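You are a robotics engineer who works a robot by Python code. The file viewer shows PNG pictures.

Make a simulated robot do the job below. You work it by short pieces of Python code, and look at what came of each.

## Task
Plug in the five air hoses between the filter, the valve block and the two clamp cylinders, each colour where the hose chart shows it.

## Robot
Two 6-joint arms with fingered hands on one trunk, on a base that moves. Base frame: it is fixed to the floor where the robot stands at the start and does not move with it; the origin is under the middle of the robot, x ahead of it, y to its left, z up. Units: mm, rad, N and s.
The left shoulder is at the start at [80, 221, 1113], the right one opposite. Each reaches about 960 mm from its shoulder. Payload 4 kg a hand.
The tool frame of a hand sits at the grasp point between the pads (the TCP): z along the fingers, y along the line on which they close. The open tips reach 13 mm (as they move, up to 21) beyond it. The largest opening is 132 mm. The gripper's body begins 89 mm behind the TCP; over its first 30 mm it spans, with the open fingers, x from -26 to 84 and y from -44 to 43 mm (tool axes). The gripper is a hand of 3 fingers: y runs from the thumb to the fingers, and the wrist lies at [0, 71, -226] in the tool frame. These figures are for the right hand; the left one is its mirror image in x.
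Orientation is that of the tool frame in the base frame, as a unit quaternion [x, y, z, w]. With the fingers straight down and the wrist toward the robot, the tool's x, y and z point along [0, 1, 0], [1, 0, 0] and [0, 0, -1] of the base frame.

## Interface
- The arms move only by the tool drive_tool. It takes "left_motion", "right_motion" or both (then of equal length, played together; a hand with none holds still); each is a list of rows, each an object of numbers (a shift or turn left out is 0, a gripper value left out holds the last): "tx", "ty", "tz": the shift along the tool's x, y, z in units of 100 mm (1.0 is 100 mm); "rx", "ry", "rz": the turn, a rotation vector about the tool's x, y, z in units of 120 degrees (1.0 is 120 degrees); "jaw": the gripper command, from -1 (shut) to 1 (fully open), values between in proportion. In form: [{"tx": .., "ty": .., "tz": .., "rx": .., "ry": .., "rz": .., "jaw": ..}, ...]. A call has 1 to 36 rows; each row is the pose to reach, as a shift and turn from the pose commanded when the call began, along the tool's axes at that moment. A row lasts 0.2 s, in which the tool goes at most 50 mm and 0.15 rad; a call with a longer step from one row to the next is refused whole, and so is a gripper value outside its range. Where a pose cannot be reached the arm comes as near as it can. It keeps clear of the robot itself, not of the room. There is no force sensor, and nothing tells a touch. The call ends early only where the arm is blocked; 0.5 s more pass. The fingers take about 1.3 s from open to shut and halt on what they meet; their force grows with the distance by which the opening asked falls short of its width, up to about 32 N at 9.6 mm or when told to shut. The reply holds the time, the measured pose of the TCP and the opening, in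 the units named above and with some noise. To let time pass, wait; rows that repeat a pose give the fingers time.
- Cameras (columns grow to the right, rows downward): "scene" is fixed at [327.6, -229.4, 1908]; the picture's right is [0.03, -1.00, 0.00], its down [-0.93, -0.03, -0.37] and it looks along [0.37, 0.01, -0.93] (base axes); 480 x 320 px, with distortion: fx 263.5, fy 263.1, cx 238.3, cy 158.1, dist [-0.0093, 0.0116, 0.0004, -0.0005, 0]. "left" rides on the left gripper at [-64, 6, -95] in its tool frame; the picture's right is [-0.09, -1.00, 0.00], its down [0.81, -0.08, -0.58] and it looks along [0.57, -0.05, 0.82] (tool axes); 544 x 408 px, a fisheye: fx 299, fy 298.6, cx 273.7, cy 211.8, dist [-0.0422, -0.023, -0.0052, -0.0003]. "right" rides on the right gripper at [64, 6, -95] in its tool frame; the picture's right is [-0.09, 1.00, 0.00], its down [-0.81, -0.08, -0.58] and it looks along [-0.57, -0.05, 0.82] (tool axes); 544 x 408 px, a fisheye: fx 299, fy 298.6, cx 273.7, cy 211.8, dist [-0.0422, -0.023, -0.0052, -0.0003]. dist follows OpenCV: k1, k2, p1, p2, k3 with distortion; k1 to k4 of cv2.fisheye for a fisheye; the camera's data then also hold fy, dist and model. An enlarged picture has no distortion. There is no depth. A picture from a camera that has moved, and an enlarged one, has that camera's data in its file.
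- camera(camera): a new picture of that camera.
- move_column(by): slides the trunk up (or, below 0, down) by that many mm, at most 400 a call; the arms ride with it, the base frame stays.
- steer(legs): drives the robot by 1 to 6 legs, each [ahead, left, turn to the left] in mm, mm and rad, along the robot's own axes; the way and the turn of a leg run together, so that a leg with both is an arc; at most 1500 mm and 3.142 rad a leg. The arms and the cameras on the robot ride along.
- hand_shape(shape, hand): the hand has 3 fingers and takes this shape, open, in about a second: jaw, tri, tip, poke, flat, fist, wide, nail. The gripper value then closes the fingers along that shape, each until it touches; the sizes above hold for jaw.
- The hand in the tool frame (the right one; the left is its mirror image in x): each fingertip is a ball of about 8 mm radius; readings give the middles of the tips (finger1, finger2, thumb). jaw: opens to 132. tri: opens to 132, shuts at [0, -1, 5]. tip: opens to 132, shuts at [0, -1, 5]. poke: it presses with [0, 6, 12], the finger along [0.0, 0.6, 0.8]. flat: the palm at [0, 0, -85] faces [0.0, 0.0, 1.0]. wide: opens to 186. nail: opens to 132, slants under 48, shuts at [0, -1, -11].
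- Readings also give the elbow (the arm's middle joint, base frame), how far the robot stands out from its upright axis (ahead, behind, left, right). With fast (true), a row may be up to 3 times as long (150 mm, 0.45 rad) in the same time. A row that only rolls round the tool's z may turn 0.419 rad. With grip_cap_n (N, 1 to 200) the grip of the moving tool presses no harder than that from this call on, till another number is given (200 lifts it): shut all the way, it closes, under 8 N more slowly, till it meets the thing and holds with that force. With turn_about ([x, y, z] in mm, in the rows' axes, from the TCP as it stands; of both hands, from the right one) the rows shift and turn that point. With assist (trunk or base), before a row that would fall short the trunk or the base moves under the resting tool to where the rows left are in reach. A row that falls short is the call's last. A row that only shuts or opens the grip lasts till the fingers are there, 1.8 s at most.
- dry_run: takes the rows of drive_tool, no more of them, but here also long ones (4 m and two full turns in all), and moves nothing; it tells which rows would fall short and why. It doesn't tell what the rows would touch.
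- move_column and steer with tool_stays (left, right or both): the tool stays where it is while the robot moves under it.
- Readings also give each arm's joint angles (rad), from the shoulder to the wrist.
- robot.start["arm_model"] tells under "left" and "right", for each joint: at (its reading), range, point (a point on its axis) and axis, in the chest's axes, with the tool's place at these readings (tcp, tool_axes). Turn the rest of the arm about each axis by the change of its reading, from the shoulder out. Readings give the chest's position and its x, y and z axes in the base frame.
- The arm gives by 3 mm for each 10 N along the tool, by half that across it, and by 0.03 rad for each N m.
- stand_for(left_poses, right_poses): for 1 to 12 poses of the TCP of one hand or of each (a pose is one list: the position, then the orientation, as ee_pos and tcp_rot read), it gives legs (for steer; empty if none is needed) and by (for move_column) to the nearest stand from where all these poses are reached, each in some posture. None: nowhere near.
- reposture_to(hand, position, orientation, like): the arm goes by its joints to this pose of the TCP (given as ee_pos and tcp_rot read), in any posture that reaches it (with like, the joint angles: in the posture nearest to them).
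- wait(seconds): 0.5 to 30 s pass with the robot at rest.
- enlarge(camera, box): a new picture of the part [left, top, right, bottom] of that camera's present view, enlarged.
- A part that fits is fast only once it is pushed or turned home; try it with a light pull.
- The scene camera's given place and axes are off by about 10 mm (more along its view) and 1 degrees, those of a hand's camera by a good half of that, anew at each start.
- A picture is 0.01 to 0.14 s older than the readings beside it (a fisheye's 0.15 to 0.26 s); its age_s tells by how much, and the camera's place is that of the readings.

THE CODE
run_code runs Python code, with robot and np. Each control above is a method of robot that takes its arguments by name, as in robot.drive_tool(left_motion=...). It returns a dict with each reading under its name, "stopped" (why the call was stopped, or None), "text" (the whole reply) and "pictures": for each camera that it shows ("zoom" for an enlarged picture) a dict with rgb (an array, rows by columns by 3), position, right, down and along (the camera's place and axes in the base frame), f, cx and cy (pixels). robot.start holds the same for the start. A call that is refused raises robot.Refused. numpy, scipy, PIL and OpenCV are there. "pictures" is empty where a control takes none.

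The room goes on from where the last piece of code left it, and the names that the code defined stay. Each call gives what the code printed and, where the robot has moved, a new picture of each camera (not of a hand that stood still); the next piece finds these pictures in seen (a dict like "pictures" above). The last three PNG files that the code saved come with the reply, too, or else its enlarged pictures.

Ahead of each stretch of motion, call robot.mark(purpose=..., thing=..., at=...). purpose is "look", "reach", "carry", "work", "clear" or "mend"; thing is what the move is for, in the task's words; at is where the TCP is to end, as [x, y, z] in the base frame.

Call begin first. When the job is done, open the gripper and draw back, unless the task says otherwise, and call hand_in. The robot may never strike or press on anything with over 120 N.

Request:
begin()

```text
The code runs in /workdir/runs/start0.
time: 0.0
left_ee_pos: [727.9, 221.6, 582.9]
left_tcp_rot: [0.685, 0.685, 0.174, 0.174]
left_finger_gap: 131.9
left_shape: jaw
left_fingertips: [[-11.9, 74.2, 5.7], [12.5, 73.7, 4.7], [-0.4, -75.1, 3.8]]
left_joint angles: [0.0, 0.646, 0.0, 0.979, 0.0, -1.82, 0.0]
left_elbow: [335.8, 221.7, 836.4]
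right_ee_pos: [273.4, -202.0, 1165.6]
right_tcp_rot: [0.707, 0.707, -0.001, -0.001]
right_finger_gap: 132.0
right_shape: jaw
right_fingertips: [[12.2, 74.2, 4.4], [-11.9, 73.8, 4.7], [-0.4, -75.3, 3.8]]
right_joint angles: [-0.073, 1.347, 0.0, 2.239, -0.051, 2.002, 0.035]
right_elbow: [452.4, -194.1, 1066.3]
trunk travel left (down, up): [-365.0, 475.0]
robot x, y, heading: [-1.4, 0.3, 0.001]
stands out: [807.0, 290.0, 293.0, 297.0]
chest position: [3.8, 1.6, 1112.2]
chest axes: [[1.0, 0.0, -0.0034], [0.0, 1.0, -0.0001], [0.0034, 0.0001, 1.0]]
at 0 s; pictures: scene, right, left
```

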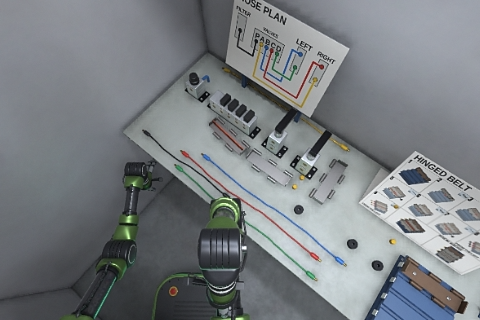

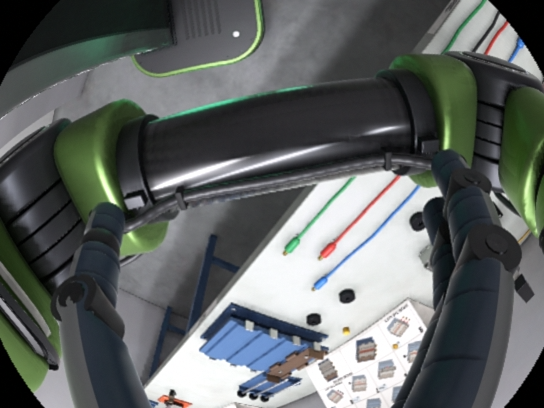

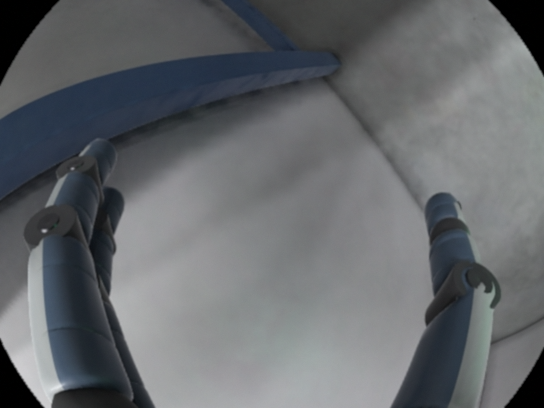

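```python
import json
print({k:(v if k!='pictures' else None) for k,v in robot.start.items()})
from PIL import Image
def show(a,name,scale=1):
    im=Image.fromarray(np.asarray(a).astype(np.uint8))
    if scale!=1: im=im.resize((int(im.width*scale),int(im.height*scale)),Image.LANCZOS)
    im.save(name)
r=robot.enlarge(camera='scene',box=[215,0,355,115]); z=r['pictures']['zoom']; show(z['rgb'],'a.png'); print({k:v for k,v in z.items() if k!='rgb'}, z['rgb'].shape)
r=robot.enlarge(camera='scene',box=[170,60,290,160]); z=r['pictures']['zoom']; show(z['rgb'],'b.png')
r=robot.enlarge(camera='scene',box=[240,100,360,210]); z=r['pictures']['zoom']; show(z['rgb'],'c.png')
```

```text
{'stopped': None, 'text': 'time: 0.0\nleft_ee_pos: [727.9, 221.6, 582.9]\nleft_tcp_rot: [0.685, 0.685, 0.174, 0.174]\nleft_finger_gap: 131.9\nleft_shape: jaw\nleft_fingertips: [[-11.9, 74.2, 5.7], [12.5, 73.7, 4.7], [-0.4, -75.1, 3.8]]\nleft_joint angles: [0.0, 0.646, 0.0, 0.979, 0.0, -1.82, 0.0]\nleft_elbow: [335.8, 221.7, 836.4]\nright_ee_pos: [273.4, -202.0, 1165.6]\nright_tcp_rot: [0.707, 0.707, -0.001, -0.001]\nright_finger_gap: 132.0\nright_shape: jaw\nright_fingertips: [[12.2, 74.2, 4.4], [-11.9, 73.8, 4.7], [-0.4, -75.3, 3.8]]\nright_joint angles: [-0.073, 1.347, 0.0, 2.239, -0.051, 2.002, 0.035]\nright_elbow: [452.4, -194.1, 1066.3]\ntrunk travel left (down, up): [-365.0, 475.0]\nrobot x, y, heading: [-1.4, 0.3, 0.001]\nstands out: [807.0, 290.0, 293.0, 297.0]\nchest position: [3.8, 1.6, 1112.2]\nchest axes: [[1.0, 0.0, -0.0034], [0.0, 1.0, -0.0001], [0.0034, 0.0001, 1.0]]', 'time': 0.0, 'left_ee_pos': [727.9, 221.6, 582.9], 'left_tcp_rot': [0.685, 0.685, 0.174, 0.174], 'left_finger_gap': 131.9, 'left_shape': 'jaw', 'left_fingertips': [[-11.9, 74.2, 5.7], [12.5, 73.7, 4.7], [-0.4, -75.1, 3.8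]], 'left_joint angles': [0.0, 0.646, 0.0, 0.979, 0.0, -1.82, 0.0], 'left_elbow': [335.8, 221.7, 836.4], 'right_ee_pos': [273.4, -202.0, 1165.6], 'right_tcp_rot': [0.707, 0.707, -0.001, -0.001], 'right_finger_gap': 132.0, 'right_shape': 'jaw', 'right_fingertips': [[12.2, 74.2, 4.4], [-11.9, 73.8, 4.7], [-0.4, -75.3, 3.8]], 'right_joint angles': [-0.073, 1.347, 0.0, 2.239, -0.051, 2.002, 0.035], 'right_elbow': [452.4, -194.1, 1066.3], 'trunk travel left (down, up)': [-365.0, 475.0], 'robot x, y, heading': [-1.4, 0.3, 0.001], 'stands out': [807.0, 290.0, 293.0, 297.0], 'chest position': [3.8, 1.6, 1112.2], 'chest axes': [[1.0, 0.0, -0.0034], [0.0, 1.0, -0.0001], [0.0034, 0.0001, 1.0]], 'pictures': None, 'arm_model': {'left': {'at': [0.0, 0.64525, 0.0, 0.97913, 0.0, -1.8202, 0.00017], 'range': [[-1.8675, 1.8675], [-1.15192, 2.16421], [0.0, 0.0], [0.03491, 2.56563], [-2.86234, 2.86234], [-2.00713, 2.00713], [-3.00197, 3.00197]], 'point': [[75.9, 220.7, 104.0], [76.3, 220.7, 0.4], [144.2, 220.8, -89.2], [333.0, 220.8, -275.5], [444.4, 220.8, -307.2], [676.6, 220.8, -294.0], [663.2, 220.8, -362.7]], 'axis': [[-0.0034, -0.0001, 1.0], [0.0, -1.0, -0.0001], [0.0, 0.0, 0.0], [0.0, -1.0, -0.0001], [-0.9984, 0.0, -0.0568], [0.0, -1.0, -0.0001], [0.1913, -0.0001, 0.9815]], 'slides': [False, False, False, False, False, False, False], 'tcp': [724.0, 220.8, -525.6], 'tool_axes': [[-0.0001, 1.0, 0.0001], [0.8749, 0.0001, 0.4843], [0.4843, 0.0002, -0.8749]]}, 'right': {'at': [-0.07278, 1.34687, 0.0, 2.23943, -0.05131, 2.00189, 0.03456], 'range': [[-1.8675, 1.8675], [-1.15192, 2.16421], [0.0, 0.0], [0.03491, 2.56563], [-2.86234, 2.86234], [-2.00713, 2.00713], [-3.00197, 3.00197]], 'point': [[75.9, -220.9, 104.0], [76.3, -220.9, 0.4], [185.8, -212.9, -24.2], [449.5, -193.7, -44.6], [436.3,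 -194.6, 70.5], [335.8, -201.9, 280.1], [291.1, -201.9, 226.2]], 'axis': [[0.0034, 0.0001, -1.0], [0.0728, -0.9973, 0.0002], [0.0, 0.0, 0.0], [0.0728, -0.9973, 0.0002], [-0.432, -0.0314, 0.9013], [0.0265, -0.9994, -0.0221], [-0.6385, 0.0, -0.7696]], 'slides': [False, False, False, False, False, False, False], 'tcp': [266.4, -201.9, 54.1], 'tool_axes': [[0.0, 1.0, 0.0], [1.0, 0.0, 0.0056], [0.0056, 0.0, -1.0]]}}}
{'position': array([ 327.6, -229.4, 1908. ]), 'right': array([ 0.0294, -0.9996,  0.    ]), 'down': array([-0.929 , -0.0274, -0.3691]), 'along': array([ 0.3689,  0.0109, -0.9294]), 'f': 729.1, 'cx': 110.2, 'cy': 439.3, 'age_s': 0.119} (320, 480, 3)
at 0 s; pictures: a.png, b.png, c.png
```

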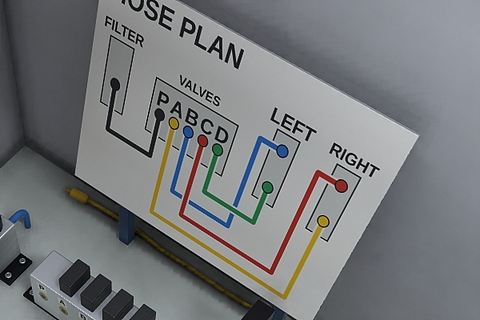

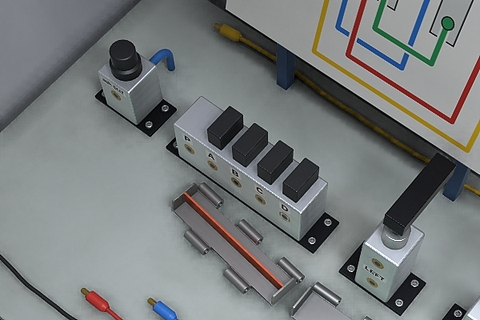

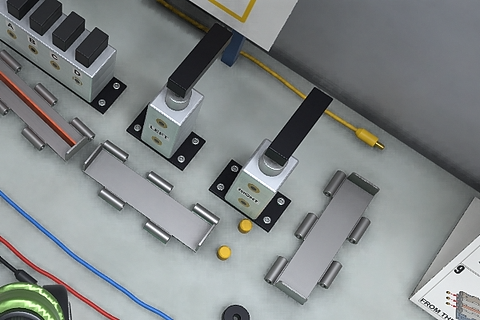

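```python
def zoom(cam,box,name,scale=2):
    r=robot.enlarge(camera=cam,box=box); z=r['pictures']['zoom']; show(z['rgb'],name,scale); return z
z=zoom('scene',[215,50,295,110],'a.png')
z=zoom('scene',[280,100,360,160],'b.png')
z=zoom('scene',[120,110,240,200],'c.png')
```

```text
at 0 s; pictures: a.png, b.png, c.png
```

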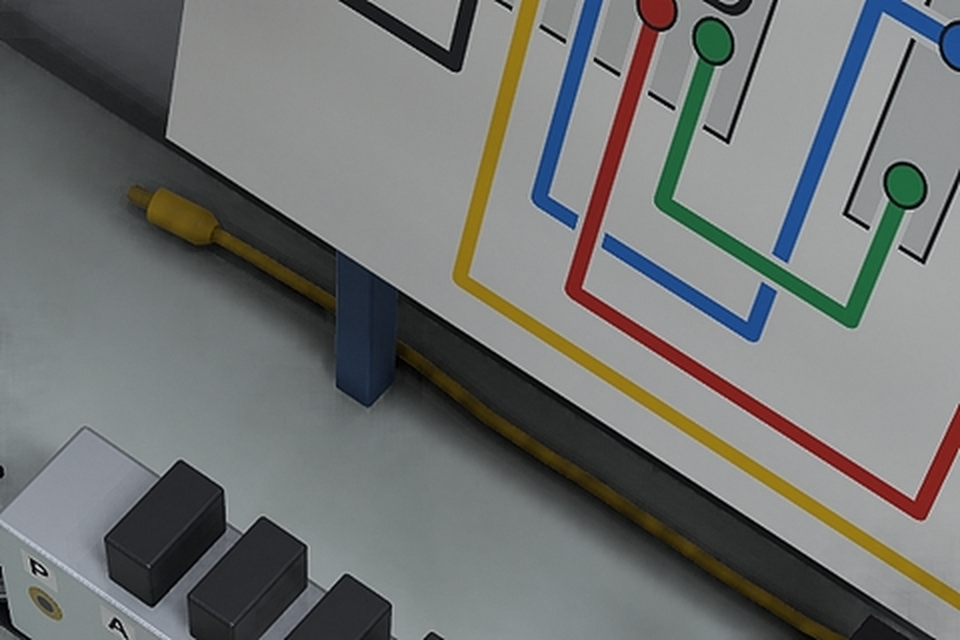

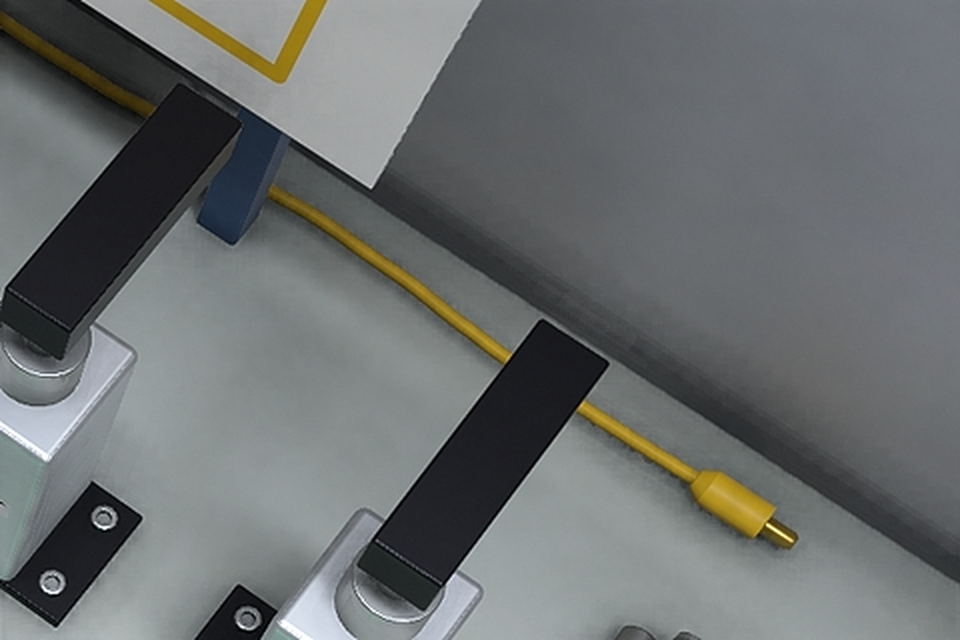

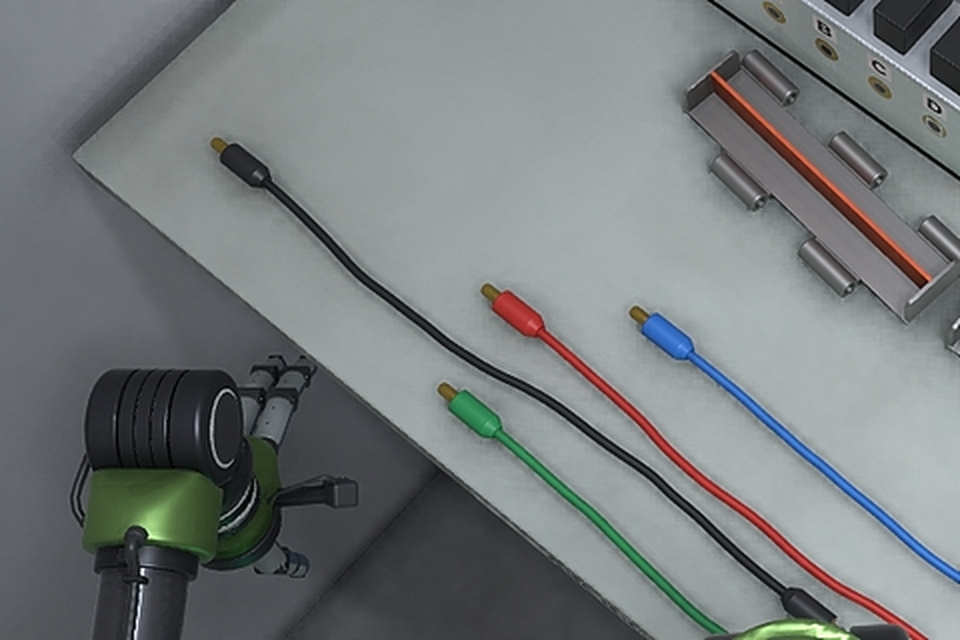

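```python
z=zoom('scene',[110,0,480,320],'a.png',2.5)
z=zoom('scene',[230,190,400,310],'b.png')
z=zoom('scene',[180,65,260,135],'c.png')
```

```text
at 0 s; pictures: a.png, b.png, c.png
```

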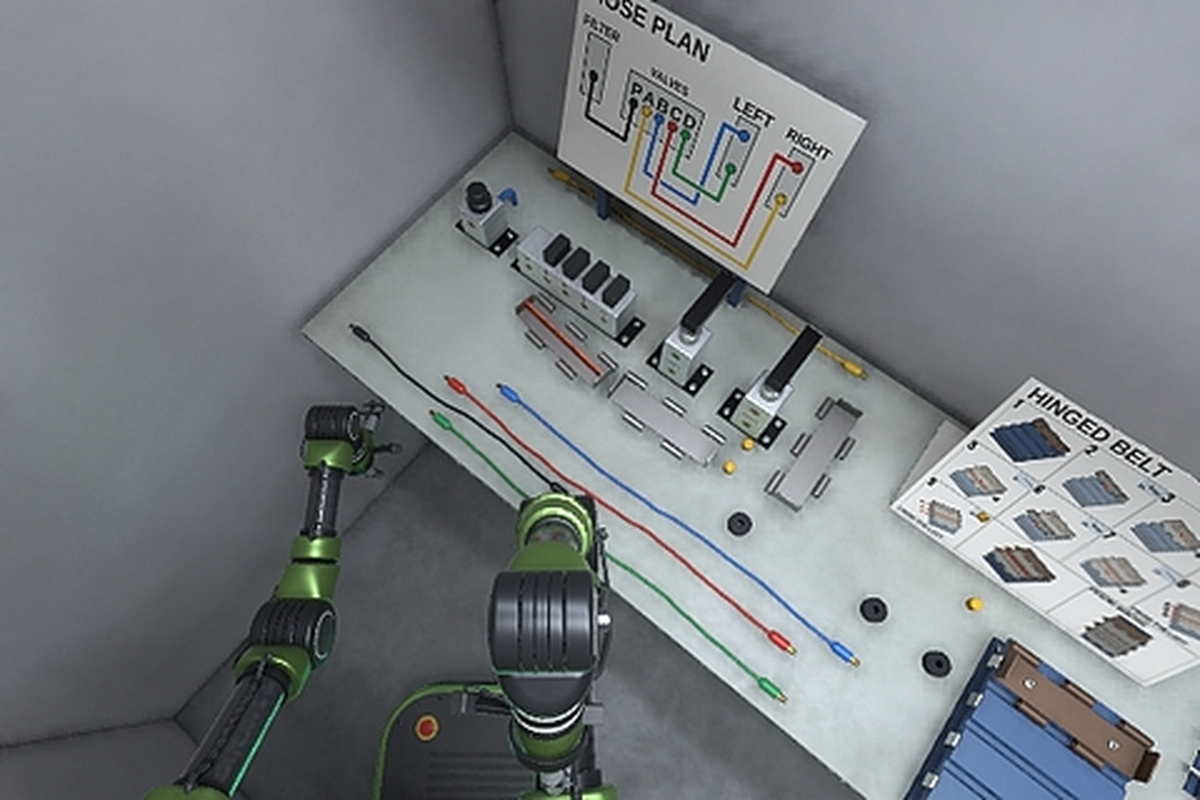

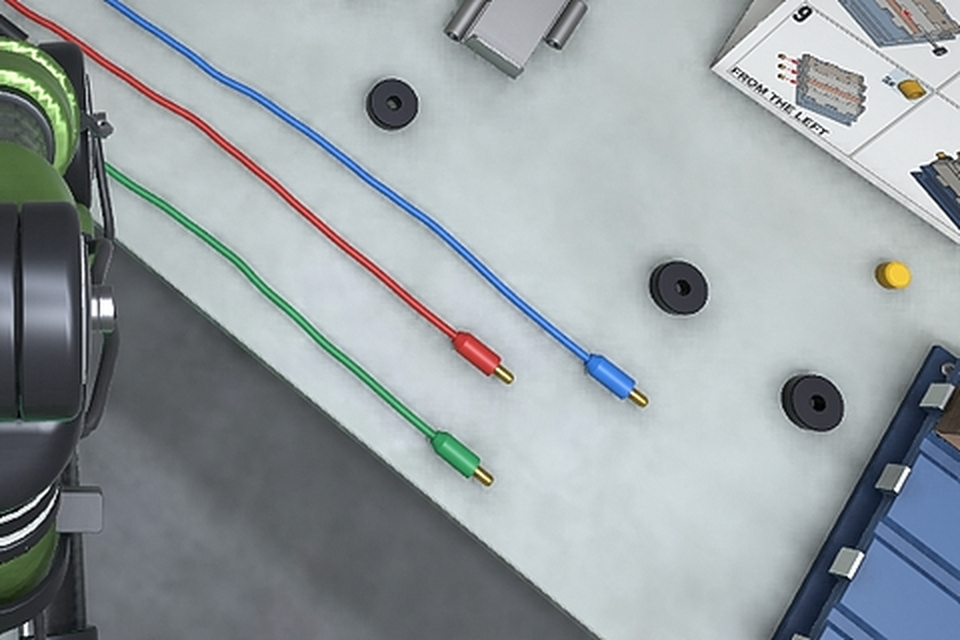

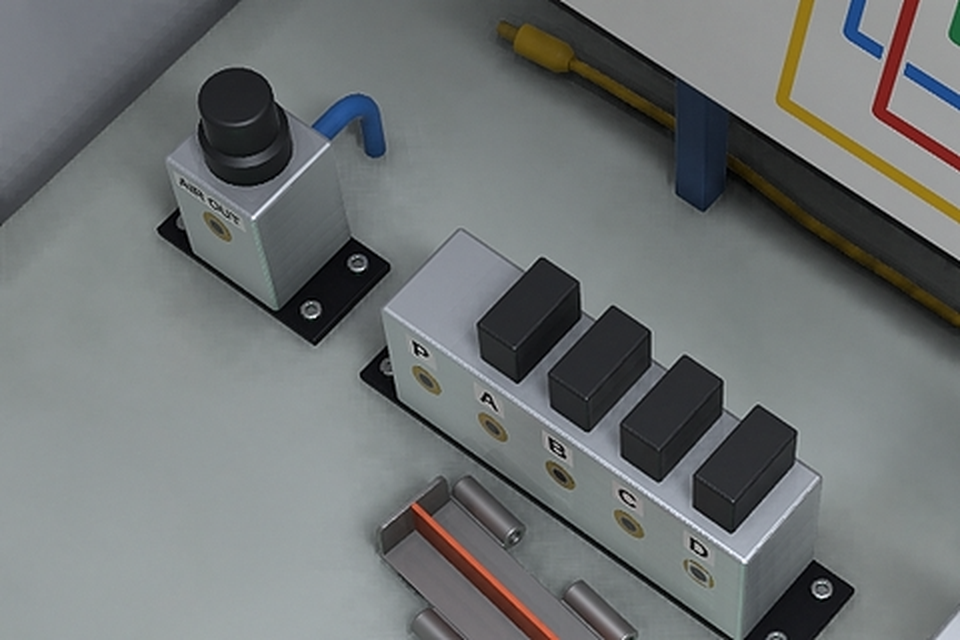

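```python
import cv2
from scipy.spatial.transform import Rotation as Rot
np.set_printoptions(precision=3,suppress=True,linewidth=160)
for k,v in robot.start.items():
    pass
P0=robot.camera(camera='scene')['pictures']['scene']
PR=robot.camera(camera='right')['pictures']['right']
PL=robot.camera(camera='left')['pictures']['left']
for p in (P0,PR,PL): print({k:v for k,v in p.items() if k!='rgb'})
show(PR['rgb'],'a.png',2)
z=zoom('right',[250,200,400,340],'b.png'); print({k:v for k,v in z.items() if k!='rgb'}, z['rgb'].shape)
show(PL['rgb'],'c.png',2)
```

```text
{'position': array([ 327.6, -229.4, 1908. ]), 'right': array([ 0.029, -1.   ,  0.   ]), 'down': array([-0.929, -0.027, -0.369]), 'along': array([ 0.369,  0.011, -0.929]), 'f': 263.5, 'cx': 238.3, 'cy': 158.1, 'fy': 263.1, 'dist': array([-0.009,  0.012,  0.   , -0.001,  0.   ]), 'model': 'radial', 'age_s': 0.119}
{'position': array([ 279.5, -138.4, 1260.5]), 'right': array([ 0.996, -0.093, -0.   ]), 'down': array([-0.076, -0.814,  0.576]), 'along': array([-0.054, -0.573, -0.818]), 'f': 299.0, 'cx': 273.7, 'cy': 211.8, 'fy': 298.6, 'dist': array([-0.042, -0.023, -0.005, -0.   ]), 'model': 'fisheye', 'age_s': 0.225}
{'position': array([688.9, 158.7, 668. ]), 'right': array([-0.874, -0.093, -0.476]), 'down': array([-0.342,  0.814,  0.469]), 'along': array([ 0.344,  0.573, -0.744]), 'f': 299.0, 'cx': 273.7, 'cy': 211.8, 'fy': 298.6, 'dist': array([-0.042, -0.023, -0.005, -0.   ]), 'model': 'fisheye', 'age_s': 0.243}
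{'position': array([ 279.5, -138.4, 1260.5]), 'right': array([ 0.996, -0.093, -0.   ]), 'down': array([-0.076, -0.814,  0.576]), 'along': array([-0.054, -0.573, -0.818]), 'f': 937.3, 'cx': 80.2, 'cy': 56.1, 'age_s': 0.225} (544, 544, 3)
at 0 s; pictures: a.png, b.png, c.png
```

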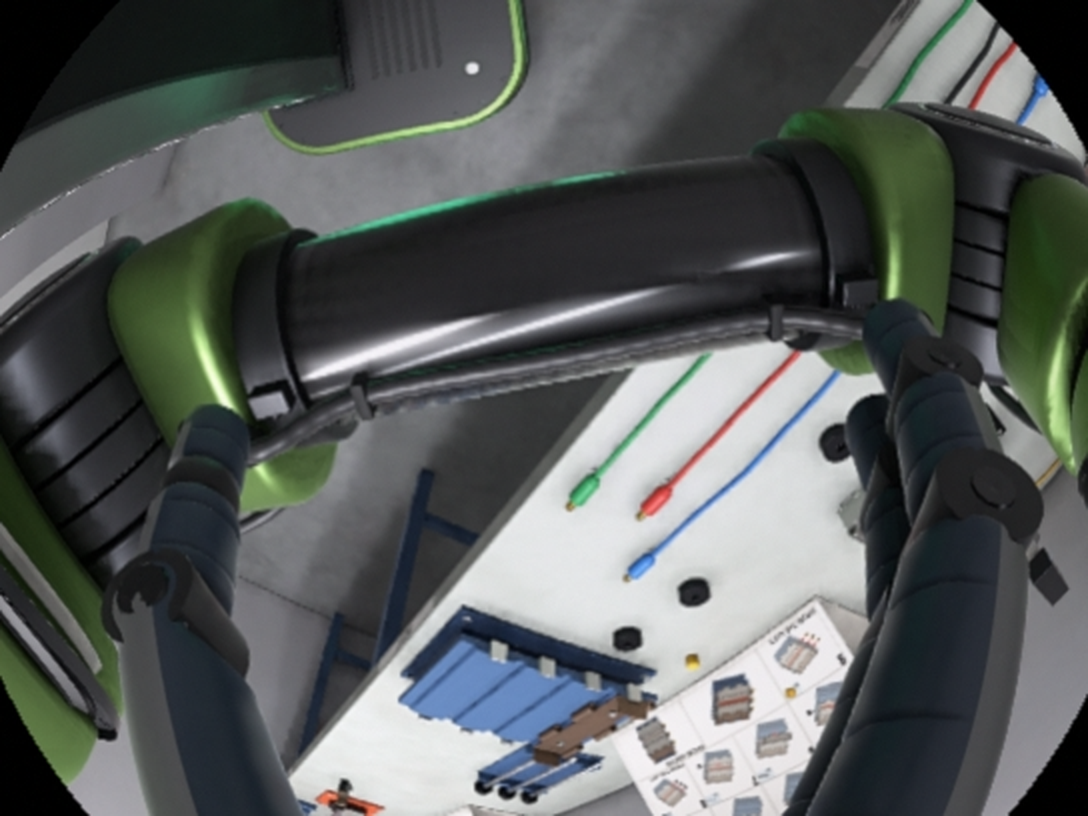

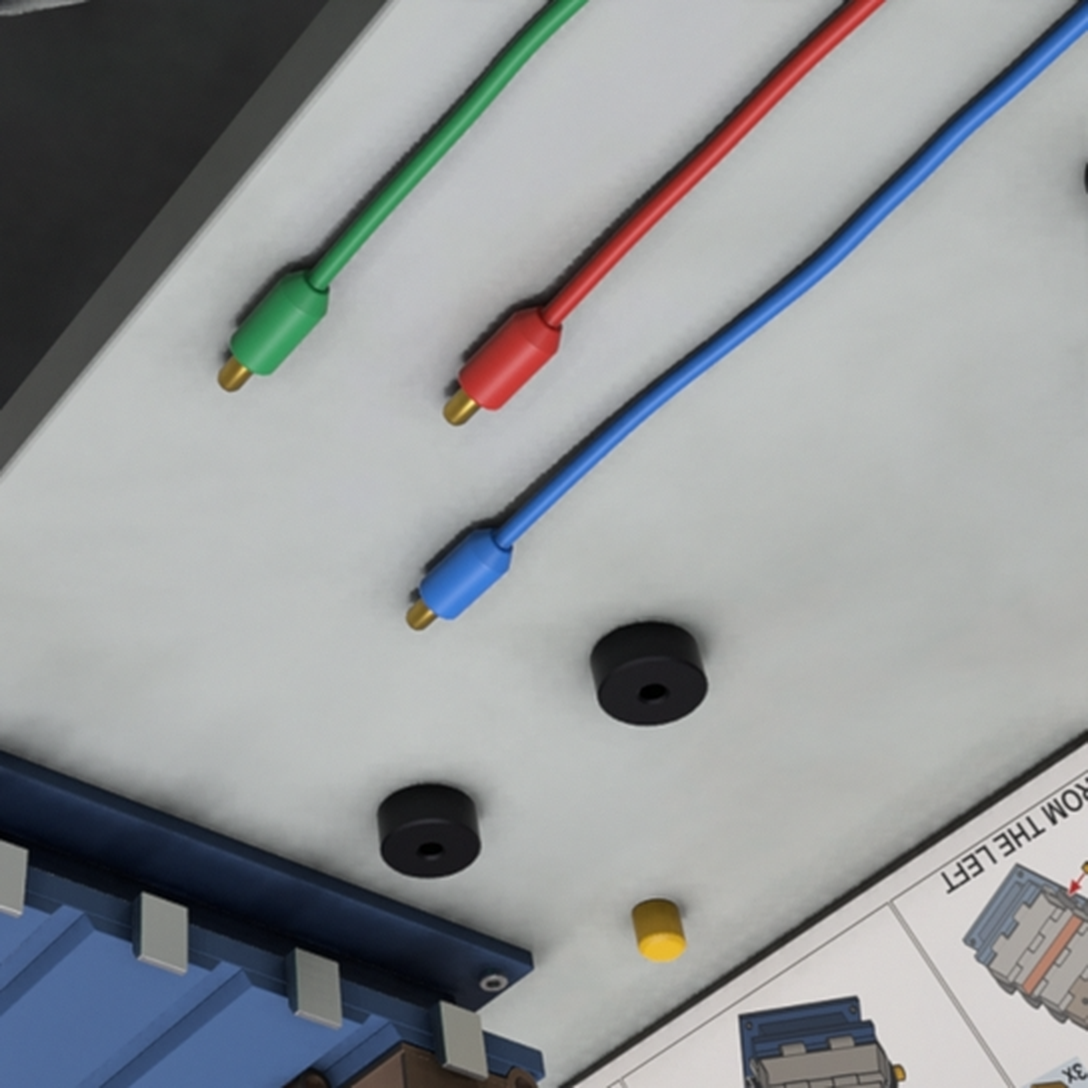

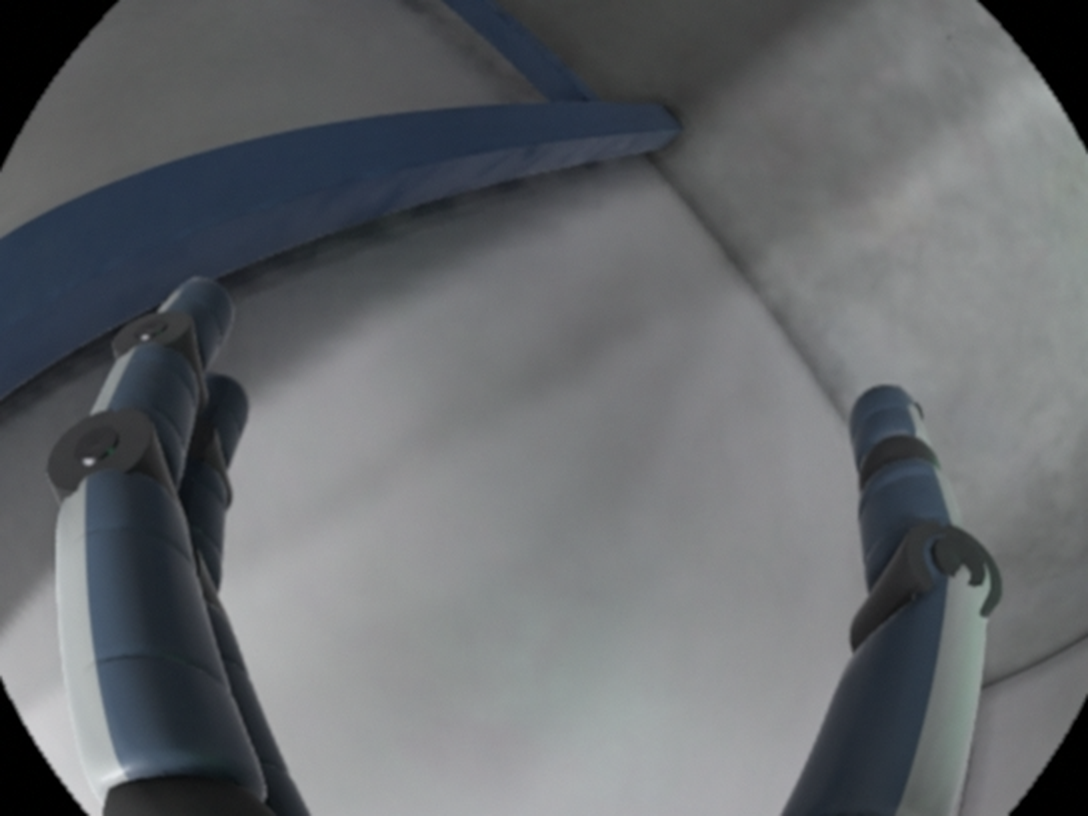

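```python
def ray(p,u,v):
    f=p['f']; fy=p.get('fy',f); m=p.get('model')
    if m=='fisheye':
        K=np.array([[f,0,p['cx']],[0,fy,p['cy']],[0,0,1.]])
        x,y=cv2.fisheye.undistortPoints(np.array([[[u,v]]],float),K,np.array(p['dist'],float))[0,0]
    elif m:
        K=np.array([[f,0,p['cx']],[0,fy,p['cy']],[0,0,1.]])
        x,y=cv2.undistortPoints(np.array([[[u,v]]],float),K,np.array(p['dist'],float))[0,0]
    else:
        x=(u-p['cx'])/f; y=(v-p['cy'])/fy
    d=x*np.array(p['right'])+y*np.array(p['down'])+np.array(p['along'])
    return np.array(p['position'],float),d/np.linalg.norm(d)
def proj(p,X):
    d=np.array(X,float)-np.array(p['position']); c=np.array([d@p['right'],d@p['down'],d@p['along']])
    f=p['f']; fy=p.get('fy',f); m=p.get('model')
    x,y=c[0]/c[2],c[1]/c[2]
    if m=='fisheye':
        r=np.hypot(c[0],c[1]); th=np.arctan2(r,c[2]); k=p['dist']
        td=th*(1+k[0]*th**2+k[1]*th**4+k[2]*th**6+k[3]*th**8)
        x,y=c[0]/r*td,c[1]/r*td
    elif m:
        k1,k2,p1,p2,k3=p['dist']; r2=x*x+y*y; s=1+k1*r2+k2*r2*r2+k3*r2**3
        x,y=x*s+2*p1*x*y+p2*(r2+2*x*x), y*s+p1*(r2+2*y*y)+2*p2*x*y
    return np.array([f*x+p['cx'],fy*y+p['cy']])
def tri(rays):
    A=np.zeros((3,3));b=np.zeros(3)
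    for o,d in rays:
        M=np.eye(3)-np.outer(d,d);A+=M;b+=M@o
    X=np.linalg.solve(A,b)
    return X,[float(np.linalg.norm((np.eye(3)-np.outer(d,d))@(X-o))) for o,d in rays]
def onz(p,u,v,z):
    o,d=ray(p,u,v); return o+d*(z-o[2])/d[2]
zr=z
zs=robot.enlarge(camera='scene',box=[230,190,400,310])['pictures']['zoom']
pairs={'green':((490,481),(229,381)),'red':((510,379),(455,415)),'blue':((644,402),(417,620)),'w1':((684,288),(653,692)),'w2':((818,403),(431,851)),'y':((896,275),(661,946))}
for k,(a,b) in pairs.items():
    print(k,tri([ray(zs,a[0]/2-.25,a[1]/2-.25),ray(zr,b[0]/2-.25,b[1]/2-.25)]))
```

```text
green (array([ 270.188, -515.76 ,  859.501]), [6.110919950645582, 6.1109199506456395])
red (array([ 335.557, -536.105,  858.195]), [6.013186761406901, 6.013186761406832])
blue (array([ 323.222, -627.696,  857.755]), [6.1394001427116205, 6.1394001427116125])
w1 (array([ 399.644, -663.743,  863.292]), [5.941328264633997, 5.941328264633947])
w2 (array([ 325.92 , -744.949,  864.513]), [6.3084331471572535, 6.308433147157299])
y (array([ 412.249, -816.346,  862.522]), [6.684785909409774, 6.68478590940978])
at 0 s; pictures: 015_zoom.png
```

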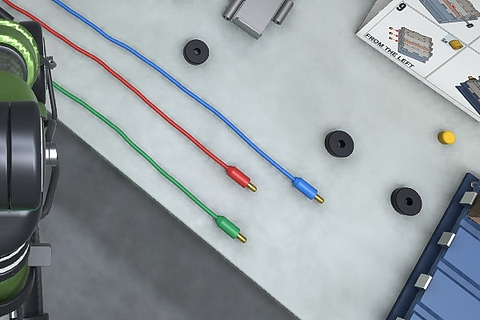

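```python
ZT=850
zs2=robot.enlarge(camera='scene',box=[110,0,480,320])['pictures']['zoom']
for n,(u,v) in dict(FL=(303,331),BL=(512,131),Fr=(845,795),Bk=(950,420),wall_floor=(430,445),corner_floor=(175,718)).items():
    print(n,onz(zs2,u/2.5,v/2.5,ZT),onz(zs2,u/2.5,v/2.5,0))
```

```text
FL [857.041 302.457 850.   ] [1282.395  729.753    0.   ]
BL [1329.443  -40.829  850.   ] [2134.325  110.67    -0.   ]
Fr [ 157.724 -592.021  850.   ] [  21.246 -883.351    0.   ]
Bk [ 720.2   -834.826  850.   ] [ 1035.617 -1321.226    -0.   ]
wall_floor [649.606  47.894 850.   ] [908.307 270.674   0.   ]
corner_floor [226.304 368.522 850.   ] [144.922 848.894   0.   ]
at 0 s; pictures: 016_zoom.png
```

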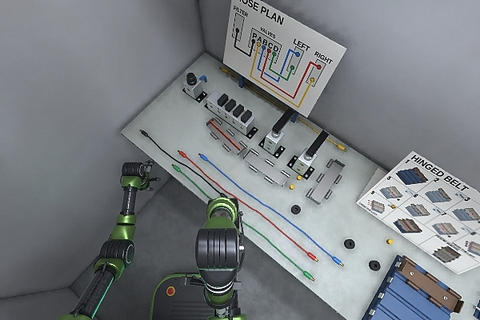

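```python
TH=np.radians(-37.6)
def setB(th):
    global RB,TH
    TH=th; RB=Rot.from_euler('z',th).as_matrix()
setB(TH)
def toB(p): return RB.T@np.array(p,float)
def toW(p): return RB@np.array(p,float)
from PIL import ImageDraw
def topmap(pics,z,xr,yr,s=1.0,name='a.png',grid=50):
    H=int((xr[1]-xr[0])*s);W=int((yr[1]-yr[0])*s)
    X=xr[1]-np.arange(H)/s; Y=yr[1]-np.arange(W)/s
    XX,YY=np.meshgrid(X,Y,indexing='ij')
    Pw=np.stack([XX,YY,np.full_like(XX,z)],-1)@RB.T
    out=np.zeros((H,W,3),np.uint8)
    for p in pics:
        d=Pw-np.array(p['position']); cz=d@p['along']; x=d@p['right']/cz; y=d@p['down']/cz
        if p.get('model')=='fisheye':
            r=np.hypot(x,y)+1e-9; th=np.arctan(r);k=p['dist']; td=th*(1+k[0]*th**2+k[1]*th**4+k[2]*th**6+k[3]*th**8); x=x/r*td;y=y/r*td
        u=(p['f']*x+p['cx']).astype(np.float32); v=(p.get('fy',p['f'])*y+p['cy']).astype(np.float32)
        im=cv2.remap(np.asarray(p['rgb']),u,v,cv2.INTER_CUBIC)
        h,w=p['rgb'].shape[:2]; m=(u>1)&(u<w-2)&(v>1)&(v<h-2)&(cz>0)
        out[m]=im[m]
    im=Image.fromarray(out); dr=ImageDraw.Draw(im,'RGBA')
    for x in range(int(np.ceil(xr[0]/grid))*grid,int(xr[1]),grid):
        dr.line([(0,(xr[1]-x)*s),(W,(xr[1]-x)*s)],fill=(255,255,0,70)); dr.text((2,(xr[1]-x)*s),str(x),fill=(255,0,255))
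    for y in range(int(np.ceil(yr[0]/grid))*grid,int(yr[1]),grid):
        dr.line([((yr[1]-y)*s,0),((yr[1]-y)*s,H)],fill=(255,255,0,70)); dr.text(((yr[1]-y)*s+2,2),str(y),fill=(255,0,255))
    im.save(name)
def scenetiles():
    t=[]
    for l in range(110,400,85):
        for tp in range(45,290,55):
            t.append(robot.enlarge(camera='scene',box=[l,tp,min(l+90,480),min(tp+60,320)])['pictures']['zoom'])
    return t
tiles0=scenetiles()
topmap(tiles0,ZT,(450,1130),(-450,820),1.1,'a.png')
```

```text
at 0 s; pictures: a.png
```

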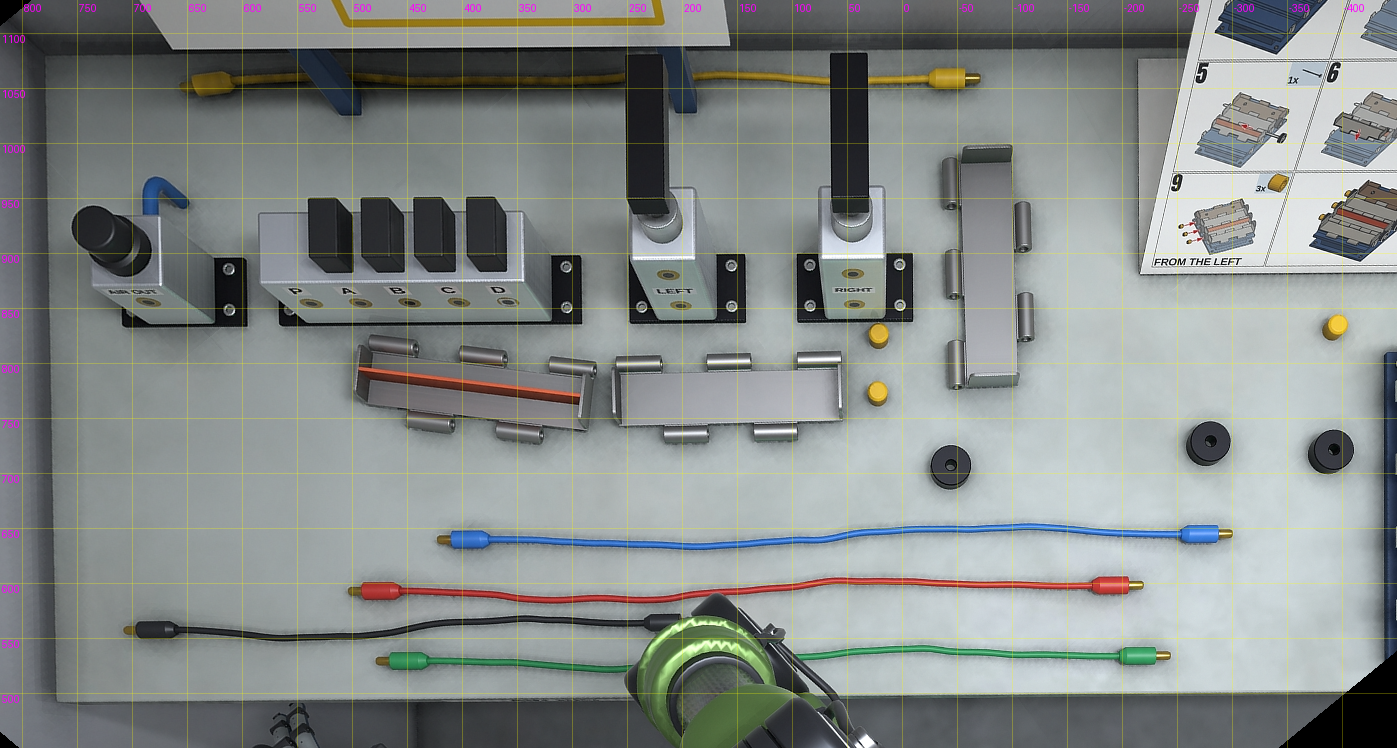

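```python
from scipy.optimize import least_squares
AM=robot.start['arm_model']
def fk(side,q):
    m=AM[side]; R=np.eye(3); t=np.zeros(3); pts=[]
    for i in range(7):
        p=np.array(m['point'][i]); a=np.array(m['axis'][i])
        pts.append(R@p+t)
        if i==2: continue
        Ri=Rot.from_rotvec(a/np.linalg.norm(a)*(q[i]-m['at'][i])).as_matrix()
        t=R@(p-Ri@p)+t; R=R@Ri
    A=np.array(m['tool_axes']).T
    return R@np.array(m['tcp'])+t, Rot.from_matrix(R@A).as_matrix(), np.array(pts)
IDX=[0,1,3,4,5,6]
def ik(side,p,R,q0):
    rg=np.array(AM[side]['range'])[IDX]
    def f(x):
        q=np.zeros(7);q[IDX]=x; pp,RR,_=fk(side,q)
        return np.r_[(pp-p)/200,Rot.from_matrix(RR@R.T).as_rotvec()]
    s=least_squares(f,np.clip(np.array(q0)[IDX],rg[:,0]+1e-3,rg[:,1]-1e-3),bounds=(rg[:,0],rg[:,1]),max_nfev=60)
    q=np.zeros(7);q[IDX]=s.x
    return q,np.linalg.norm(s.fun),np.min(np.minimum(s.x-rg[:,0],rg[:,1]-s.x))
def gripR(side,yaw,tilt,roll=0):
    # bench axes; plug points along yaw (deg), fingers lean toward the plug's tip by tilt; roll about the plug axis
    a=np.radians(tilt)
    z=np.array([np.sin(a),0,-np.cos(a)]); x=np.array([np.cos(a),0,np.sin(a)])*(1 if side=='left' else -1)
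    R=np.stack([x,np.cross(z,x),z],1)
    return Rot.from_euler('z',yaw,degrees=True).as_matrix()@Rot.from_euler('x',roll,degrees=True).as_matrix()@R
for s in ('left','right'):
    print(fk(s,robot.start[s+'_joint angles'])[0]+robot.start['chest position'],robot.start[s+'_ee_pos'])
T=20
jobs={'left':[((558,680,863),90),((595,480,863),90),((640,395,863),90),((530,450,863),90),((825,653,910),0),((825,477,890),0),((825,348,890),0),((600,400,1000),45)],
'right':[((565,215,863),-90),((645,-272,863),-90),((535,-215,863),-90),((600,-100,863),-90),((825,520,890),0),((825,197,890),0),((825,43,940),0),((825,43,890),0)]}
import time
t0=time.time()
for st in [(200,280,1400),(200,280,1500),(280,280,1450),(130,280,1400)]:
    print('stand',st)
    for s in jobs:
        for p,y in jobs[s]:
            q,e,mg=ik(s,np.array(p)-st,gripR(s,y,T),[0,0.2,0,1.3,0,-1.5,0])
            print(s,p,y,q,'err %.3f margin %.2f'%(e,mg),'elbow',(fk(s,q)[2][3]+st).round())
print(time.time()-t0)
z=zoom('scene',[325,125,385,175],'a.png')
z=zoom('scene',[190,35,250,85],'b.png')
```

```text
0, 280, 1400)
left (558, 680, 863) 90 [ 0.336 -0.218  0.     1.98  -0.596 -2.007 -0.49 ] err 0.312 margin 0.00 elbow [ 236.  486. 1026.]
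left (595, 480, 863) 90 [-0.246 -0.26   0.     1.979 -0.187 -2.007  0.269] err 0.529 margin 0.00 elbow [ 220.  515. 1028.]
left (640, 395, 863) 90 [-0.43  -0.044  0.     1.758 -0.04  -2.007  0.55 ] err 0.557 margin 0.00 elbow [ 297.  492. 1024.]
left (530, 450, 863) 90 [-0.4   -0.415  0.     2.116 -0.051 -2.007  0.49 ] err 0.519 margin 0.00 elbow [ 170.  546. 1042.]
left (825, 653, 910) 0 [ 0.171  0.282  0.     1.603 -0.635 -1.446 -1.679] err 0.000 margin 0.56 elbow [ 416.  525. 1051.]
left (825, 477, 890) 0 [-0.198  0.279  0.     1.549 -0.751 -1.63  -1.37 ] err 0.000 margin 0.38 elbow [ 414.  473. 1051.]
left (825, 348, 890) 0 [-0.443  0.392  0.     1.383 -0.781 -1.758 -1.16 ] err 0.000 margin 0.25 elbow [ 439.  424. 1069.]
left (600, 400, 1000) 45 [-0.49  -0.296  0.     2.354 -0.667 -2.007 -0.649] err 0.603 margin 0.00 elbow [ 213.  535. 1030.]
right (565, 215, 863) -90 [-0.631 -0.166  0.     1.904  0.142 -2.007  0.845] err 0.546 margin 0.00 elbow [ 258.   45. 1024.]
right (645, -272, 863) -90 [ 0.535  0.289  0.     1.422 -0.703 -2.007 -0.665] err 0.130 margin 0.00 elbow [ 401.  -14. 1052.]
right (535, -215, 863) -90 [ 0.57  -0.082  0.     1.874 -0.721 -2.007 -0.745] err 0.170 margin 0.00 elbow [ 284.   55. 1024.]
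right (600, -100, 863) -90 [ 0.248 -0.146  0.     1.9   -0.556 -2.007 -0.393] err 0.360 margin 0.00 elbow [ 261.   63. 1024.]
right (825, 520, 890) 0 [-0.838  1.056  0.     0.211 -0.668 -1.527 -0.502] err 0.169 margin 0.18 elbow [ 508.  316. 1250.]
right (825, 197, 890) 0 [-0.417  0.374  0.     1.41  -0.78  -1.746 -1.185] err 0.000 margin 0.26 elbow [ 435.  129. 1066.]
right (825, 43, 940) 0 [-0.115  0.291  0.     1.68  -0.738 -1.682 -1.525] err 0.000 margin 0.32 elbow [ 421.   76. 1053.]
right (825, 43, 890) 0 [-0.115  0.261  0.     1.573 -0.732 -1.581 -1.434] err 0.000 margin 0.43 elbow [ 410.   74. 1048.]
stand (200, 280, 1500)
left (558, 680, 863) 90 [ 0.299 -0.086  0.     1.604 -0.527 -2.007 -0.305] err 0.105 margin 0.00 elbow [ 283.  503. 1124.]
left (595, 480, 863) 90 [-0.254 -0.073  0.     1.553 -0.143 -2.007  0.345] err 0.287 margin 0.00 elbow [ 288.  498. 1124.]
left (640, 395, 863) 90 [-0.419  0.227  0.     1.163 -0.004 -2.007  0.579] err 0.261 margin 0.00 elbow [ 388.  451. 1144.]
left (530, 450, 863) 90 [-0.397 -0.232  0.     1.718 -0.027 -2.007  0.521] err 0.292 margin 0.00 elbow [ 232.  520. 1127.]
left (825, 653, 910) 0 [ 0.172  0.264  0.     1.337 -0.678 -1.22  -1.5  ] err 0.000 margin 0.79 elbow [ 410.  524. 1149.]
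left (825, 477, 890) 0 [-0.198  0.277  0.     1.259 -0.761 -1.418 -1.17 ] err 0.000 margin 0.59 elbow [ 414.  473. 1151.]
left (825, 348, 890) 0 [-0.444  0.409  0.     1.064 -0.764 -1.542 -0.949] err 0.000 margin 0.47 elbow [ 444.  422. 1172.]
left (600, 400, 1000) 45 [-0.511 -0.243  0.     2.082 -0.58  -2.007 -0.47 ] err 0.423 margin 0.00 elbow [ 231.  527. 1127.]
right (565, 215, 863) -90 [-0.609  0.036  0.     1.432  0.148 -2.007  0.803] err 0.279 margin 0.00 elbow [ 320.   88. 1127.]
right (645, -272, 863) -90 [ 0.526  0.382  0.     1.026 -0.616 -1.88  -0.445] err 0.000 margin 0.13 elbow [ 429.  -29. 1167.]
right (535, -215, 863) -90 [ 0.541  0.012  0.     1.518 -0.649 -1.969 -0.535] err 0.000 margin 0.04 elbow [ 314.   37. 1126.]
right (600, -100, 863) -90 [ 0.22   0.     0.     1.503 -0.481 -2.007 -0.217] err 0.137 margin 0.00 elbow [ 315.   51. 1126.]
right (825, 520, 890) 0 [-0.826  0.925  0.     0.211 -0.67  -1.317 -0.417] err 0.333 margin 0.18 elbow [ 495.  296. 1306.]
right (825, 197, 890) 0 [-0.417  0.388  0.     1.097 -0.766 -1.532 -0.976] err 0.000 margin 0.48 elbow [ 439.  131. 1168.]
right (825, 43, 940) 0 [-0.115  0.25   0.     1.443 -0.736 -1.476 -1.339] err 0.000 margin 0.53 elbow [ 406.   74. 1147.]
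right (825, 43, 890) 0 [-0.115  0.258  0.     1.286 -0.751 -1.366 -1.237] err 0.000 margin 0.64 elbow [ 409.   74. 1148.]
stand (280, 280, 1450)
left (558, 680, 863) 90 [ 0.407 -0.333  0.     1.968 -0.595 -2.007 -0.478] err 0.150 margin 0.00 elbow [ 278.  467. 1083.]
left (595, 480, 863) 90 [-0.313 -0.393  0.     1.981 -0.101 -2.007  0.393] err 0.392 margin 0.00 elbow [ 254.  534. 1089.]
left (640, 395, 863) 90 [-0.516 -0.184  0.     1.796  0.053 -2.007  0.675] err 0.429 margin 0.00 elbow [ 330.  516. 1075.]
left (530, 450, 863) 90 [-0.542 -0.511  0.     2.073  0.073 -2.007  0.69 ] err 0.358 margin 0.00 elbow [ 229.  578. 1104.]
left (825, 653, 910) 0 [ 0.206  0.052  0.     1.754 -0.63  -1.362 -1.659] err 0.000 margin 0.64 elbow [ 414.  513. 1078.]
left (825, 477, 890) 0 [-0.237  0.055  0.     1.693 -0.756 -1.598 -1.287] err 0.000 margin 0.41 elbow [ 414.  487. 1078.]
left (825, 348, 890) 0 [-0.52   0.184  0.     1.532 -0.776 -1.77  -1.064] err 0.000 margin 0.24 elbow [ 449.  448. 1089.]
left (600, 400, 1000) 45 [-0.582 -0.51   0.     2.406 -0.493 -2.007 -0.394] err 0.536 margin 0.00 elbow [ 232.  583. 1104.]
right (565, 215, 863) -90 [-0.764 -0.253  0.     1.879  0.255 -2.007  1.005] err 0.384 margin 0.00 elbow [ 316.   20. 1078.]
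right (645, -272, 863) -90 [ 0.618  0.152  0.     1.495 -0.706 -2.007 -0.681] err 0.006 margin 0.00 elbow [ 434.    5. 1086.]
right (535, -215, 863) -90 [ 0.671 -0.174  0.     1.854 -0.731 -2.003 -0.75 ] err 0.000 margin 0.00 elbow [ 336.   76. 1074.]
right (600, -100, 863) -90 [ 0.304 -0.279  0.     1.913 -0.541 -2.007 -0.374] err 0.214 margin 0.00 elbow [ 294.   79. 1079.]
right (825, 520, 890) 0 [-0.933  0.975  0.     0.211 -0.63  -1.574 -0.395] err 0.087 margin 0.18 elbow [ 554.  326. 1272.]
right (825, 197, 890) 0 [-0.491  0.164  0.     1.558 -0.777 -1.753 -1.089] err 0.000 margin 0.25 elbow [ 445.  106. 1087.]
right (825, 43, 940) 0 [-0.139  0.053  0.     1.841 -0.74  -1.64  -1.457] err 0.000 margin 0.37 elbow [ 415.   67. 1078.]
right (825, 43, 890) 0 [-0.139  0.034  0.     1.716 -0.738 -1.534 -1.36 ] err 0.000 margin 0.47 elbow [ 408.   66. 1077.]
stand (130, 280, 1400)
left (558, 680, 863) 90 [ 0.27  -0.043  0.     1.794 -0.58  -2.007 -0.422] err 0.344 margin 0.00 elbow [ 229.  507. 1024.]
left (595, 480, 863) 90 [-0.216 -0.043  0.     1.755 -0.23  -2.007  0.227] err 0.529 margin 0.00 elbow [ 229.  496. 1024.]
left (640, 395, 863) 90 [-0.376  0.245  0.     1.379 -0.087 -2.007  0.505] err 0.518 margin 0.00 elbow [ 326.  454. 1046.]
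left (530, 450, 863) 90 [-0.328 -0.226  0.     1.947 -0.122 -2.007  0.388] err 0.545 margin 0.00 elbow [ 163.  516. 1026.]
left (825, 653, 910) 0 [ 0.15   0.473  0.     1.314 -0.653 -1.38  -1.602] err 0.000 margin 0.63 elbow [ 410.  531. 1085.]
left (825, 477, 890) 0 [-0.173  0.475  0.     1.253 -0.745 -1.54  -1.32 ] err 0.000 margin 0.47 elbow [ 409.  465. 1085.]
left (825, 348, 890) 0 [-0.392  0.593  0.     1.058 -0.768 -1.634 -1.11 ] err 0.000 margin 0.37 elbow [ 430.  409. 1111.]
left (600, 400, 1000) 45 [-0.447 -0.076  0.     2.151 -0.763 -2.007 -0.754] err 0.566 margin 0.00 elbow [ 216.  497. 1024.]
right (565, 215, 863) -90 [-0.538  0.029  0.     1.678  0.063 -2.007  0.725] err 0.551 margin 0.00 elbow [ 250.   84. 1027.]
right (645, -272, 863) -90 [ 0.468  0.524  0.     1.066 -0.646 -2.007 -0.522] err 0.087 margin 0.00 elbow [ 404.  -40. 1095.]
right (535, -215, 863) -90 [ 0.482  0.065  0.     1.698 -0.691 -2.007 -0.65 ] err 0.211 margin 0.00 elbow [ 263.   30. 1029.]
right (600, -100, 863) -90 [ 0.198  0.052  0.     1.677 -0.543 -2.007 -0.331] err 0.371 margin 0.00 elbow [ 264.   48. 1028.]
right (825, 520, 890) 0 [-0.761  1.065  0.     0.211 -0.692 -1.384 -0.541] err 0.327 margin 0.18 elbow [ 458.  298. 1253.]
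right (825, 197, 890) 0 [-0.368  0.573  0.     1.091 -0.767 -1.627 -1.136] err 0.000 margin 0.38 elbow [ 427.  144. 1107.]
right (825, 43, 940) 0 [-0.1    0.476  0.     1.397 -0.729 -1.6   -1.47 ] err 0.000 margin 0.41 elbow [ 412.   80. 1085.]
right (825, 43, 890) 0 [-0.1    0.458  0.     1.28  -0.73  -1.499 -1.38 ] err 0.000 margin 0.51 elbow [ 406.   79. 1081.]
5.48149037361145
at 0 s; pictures: a.png, b.png
```

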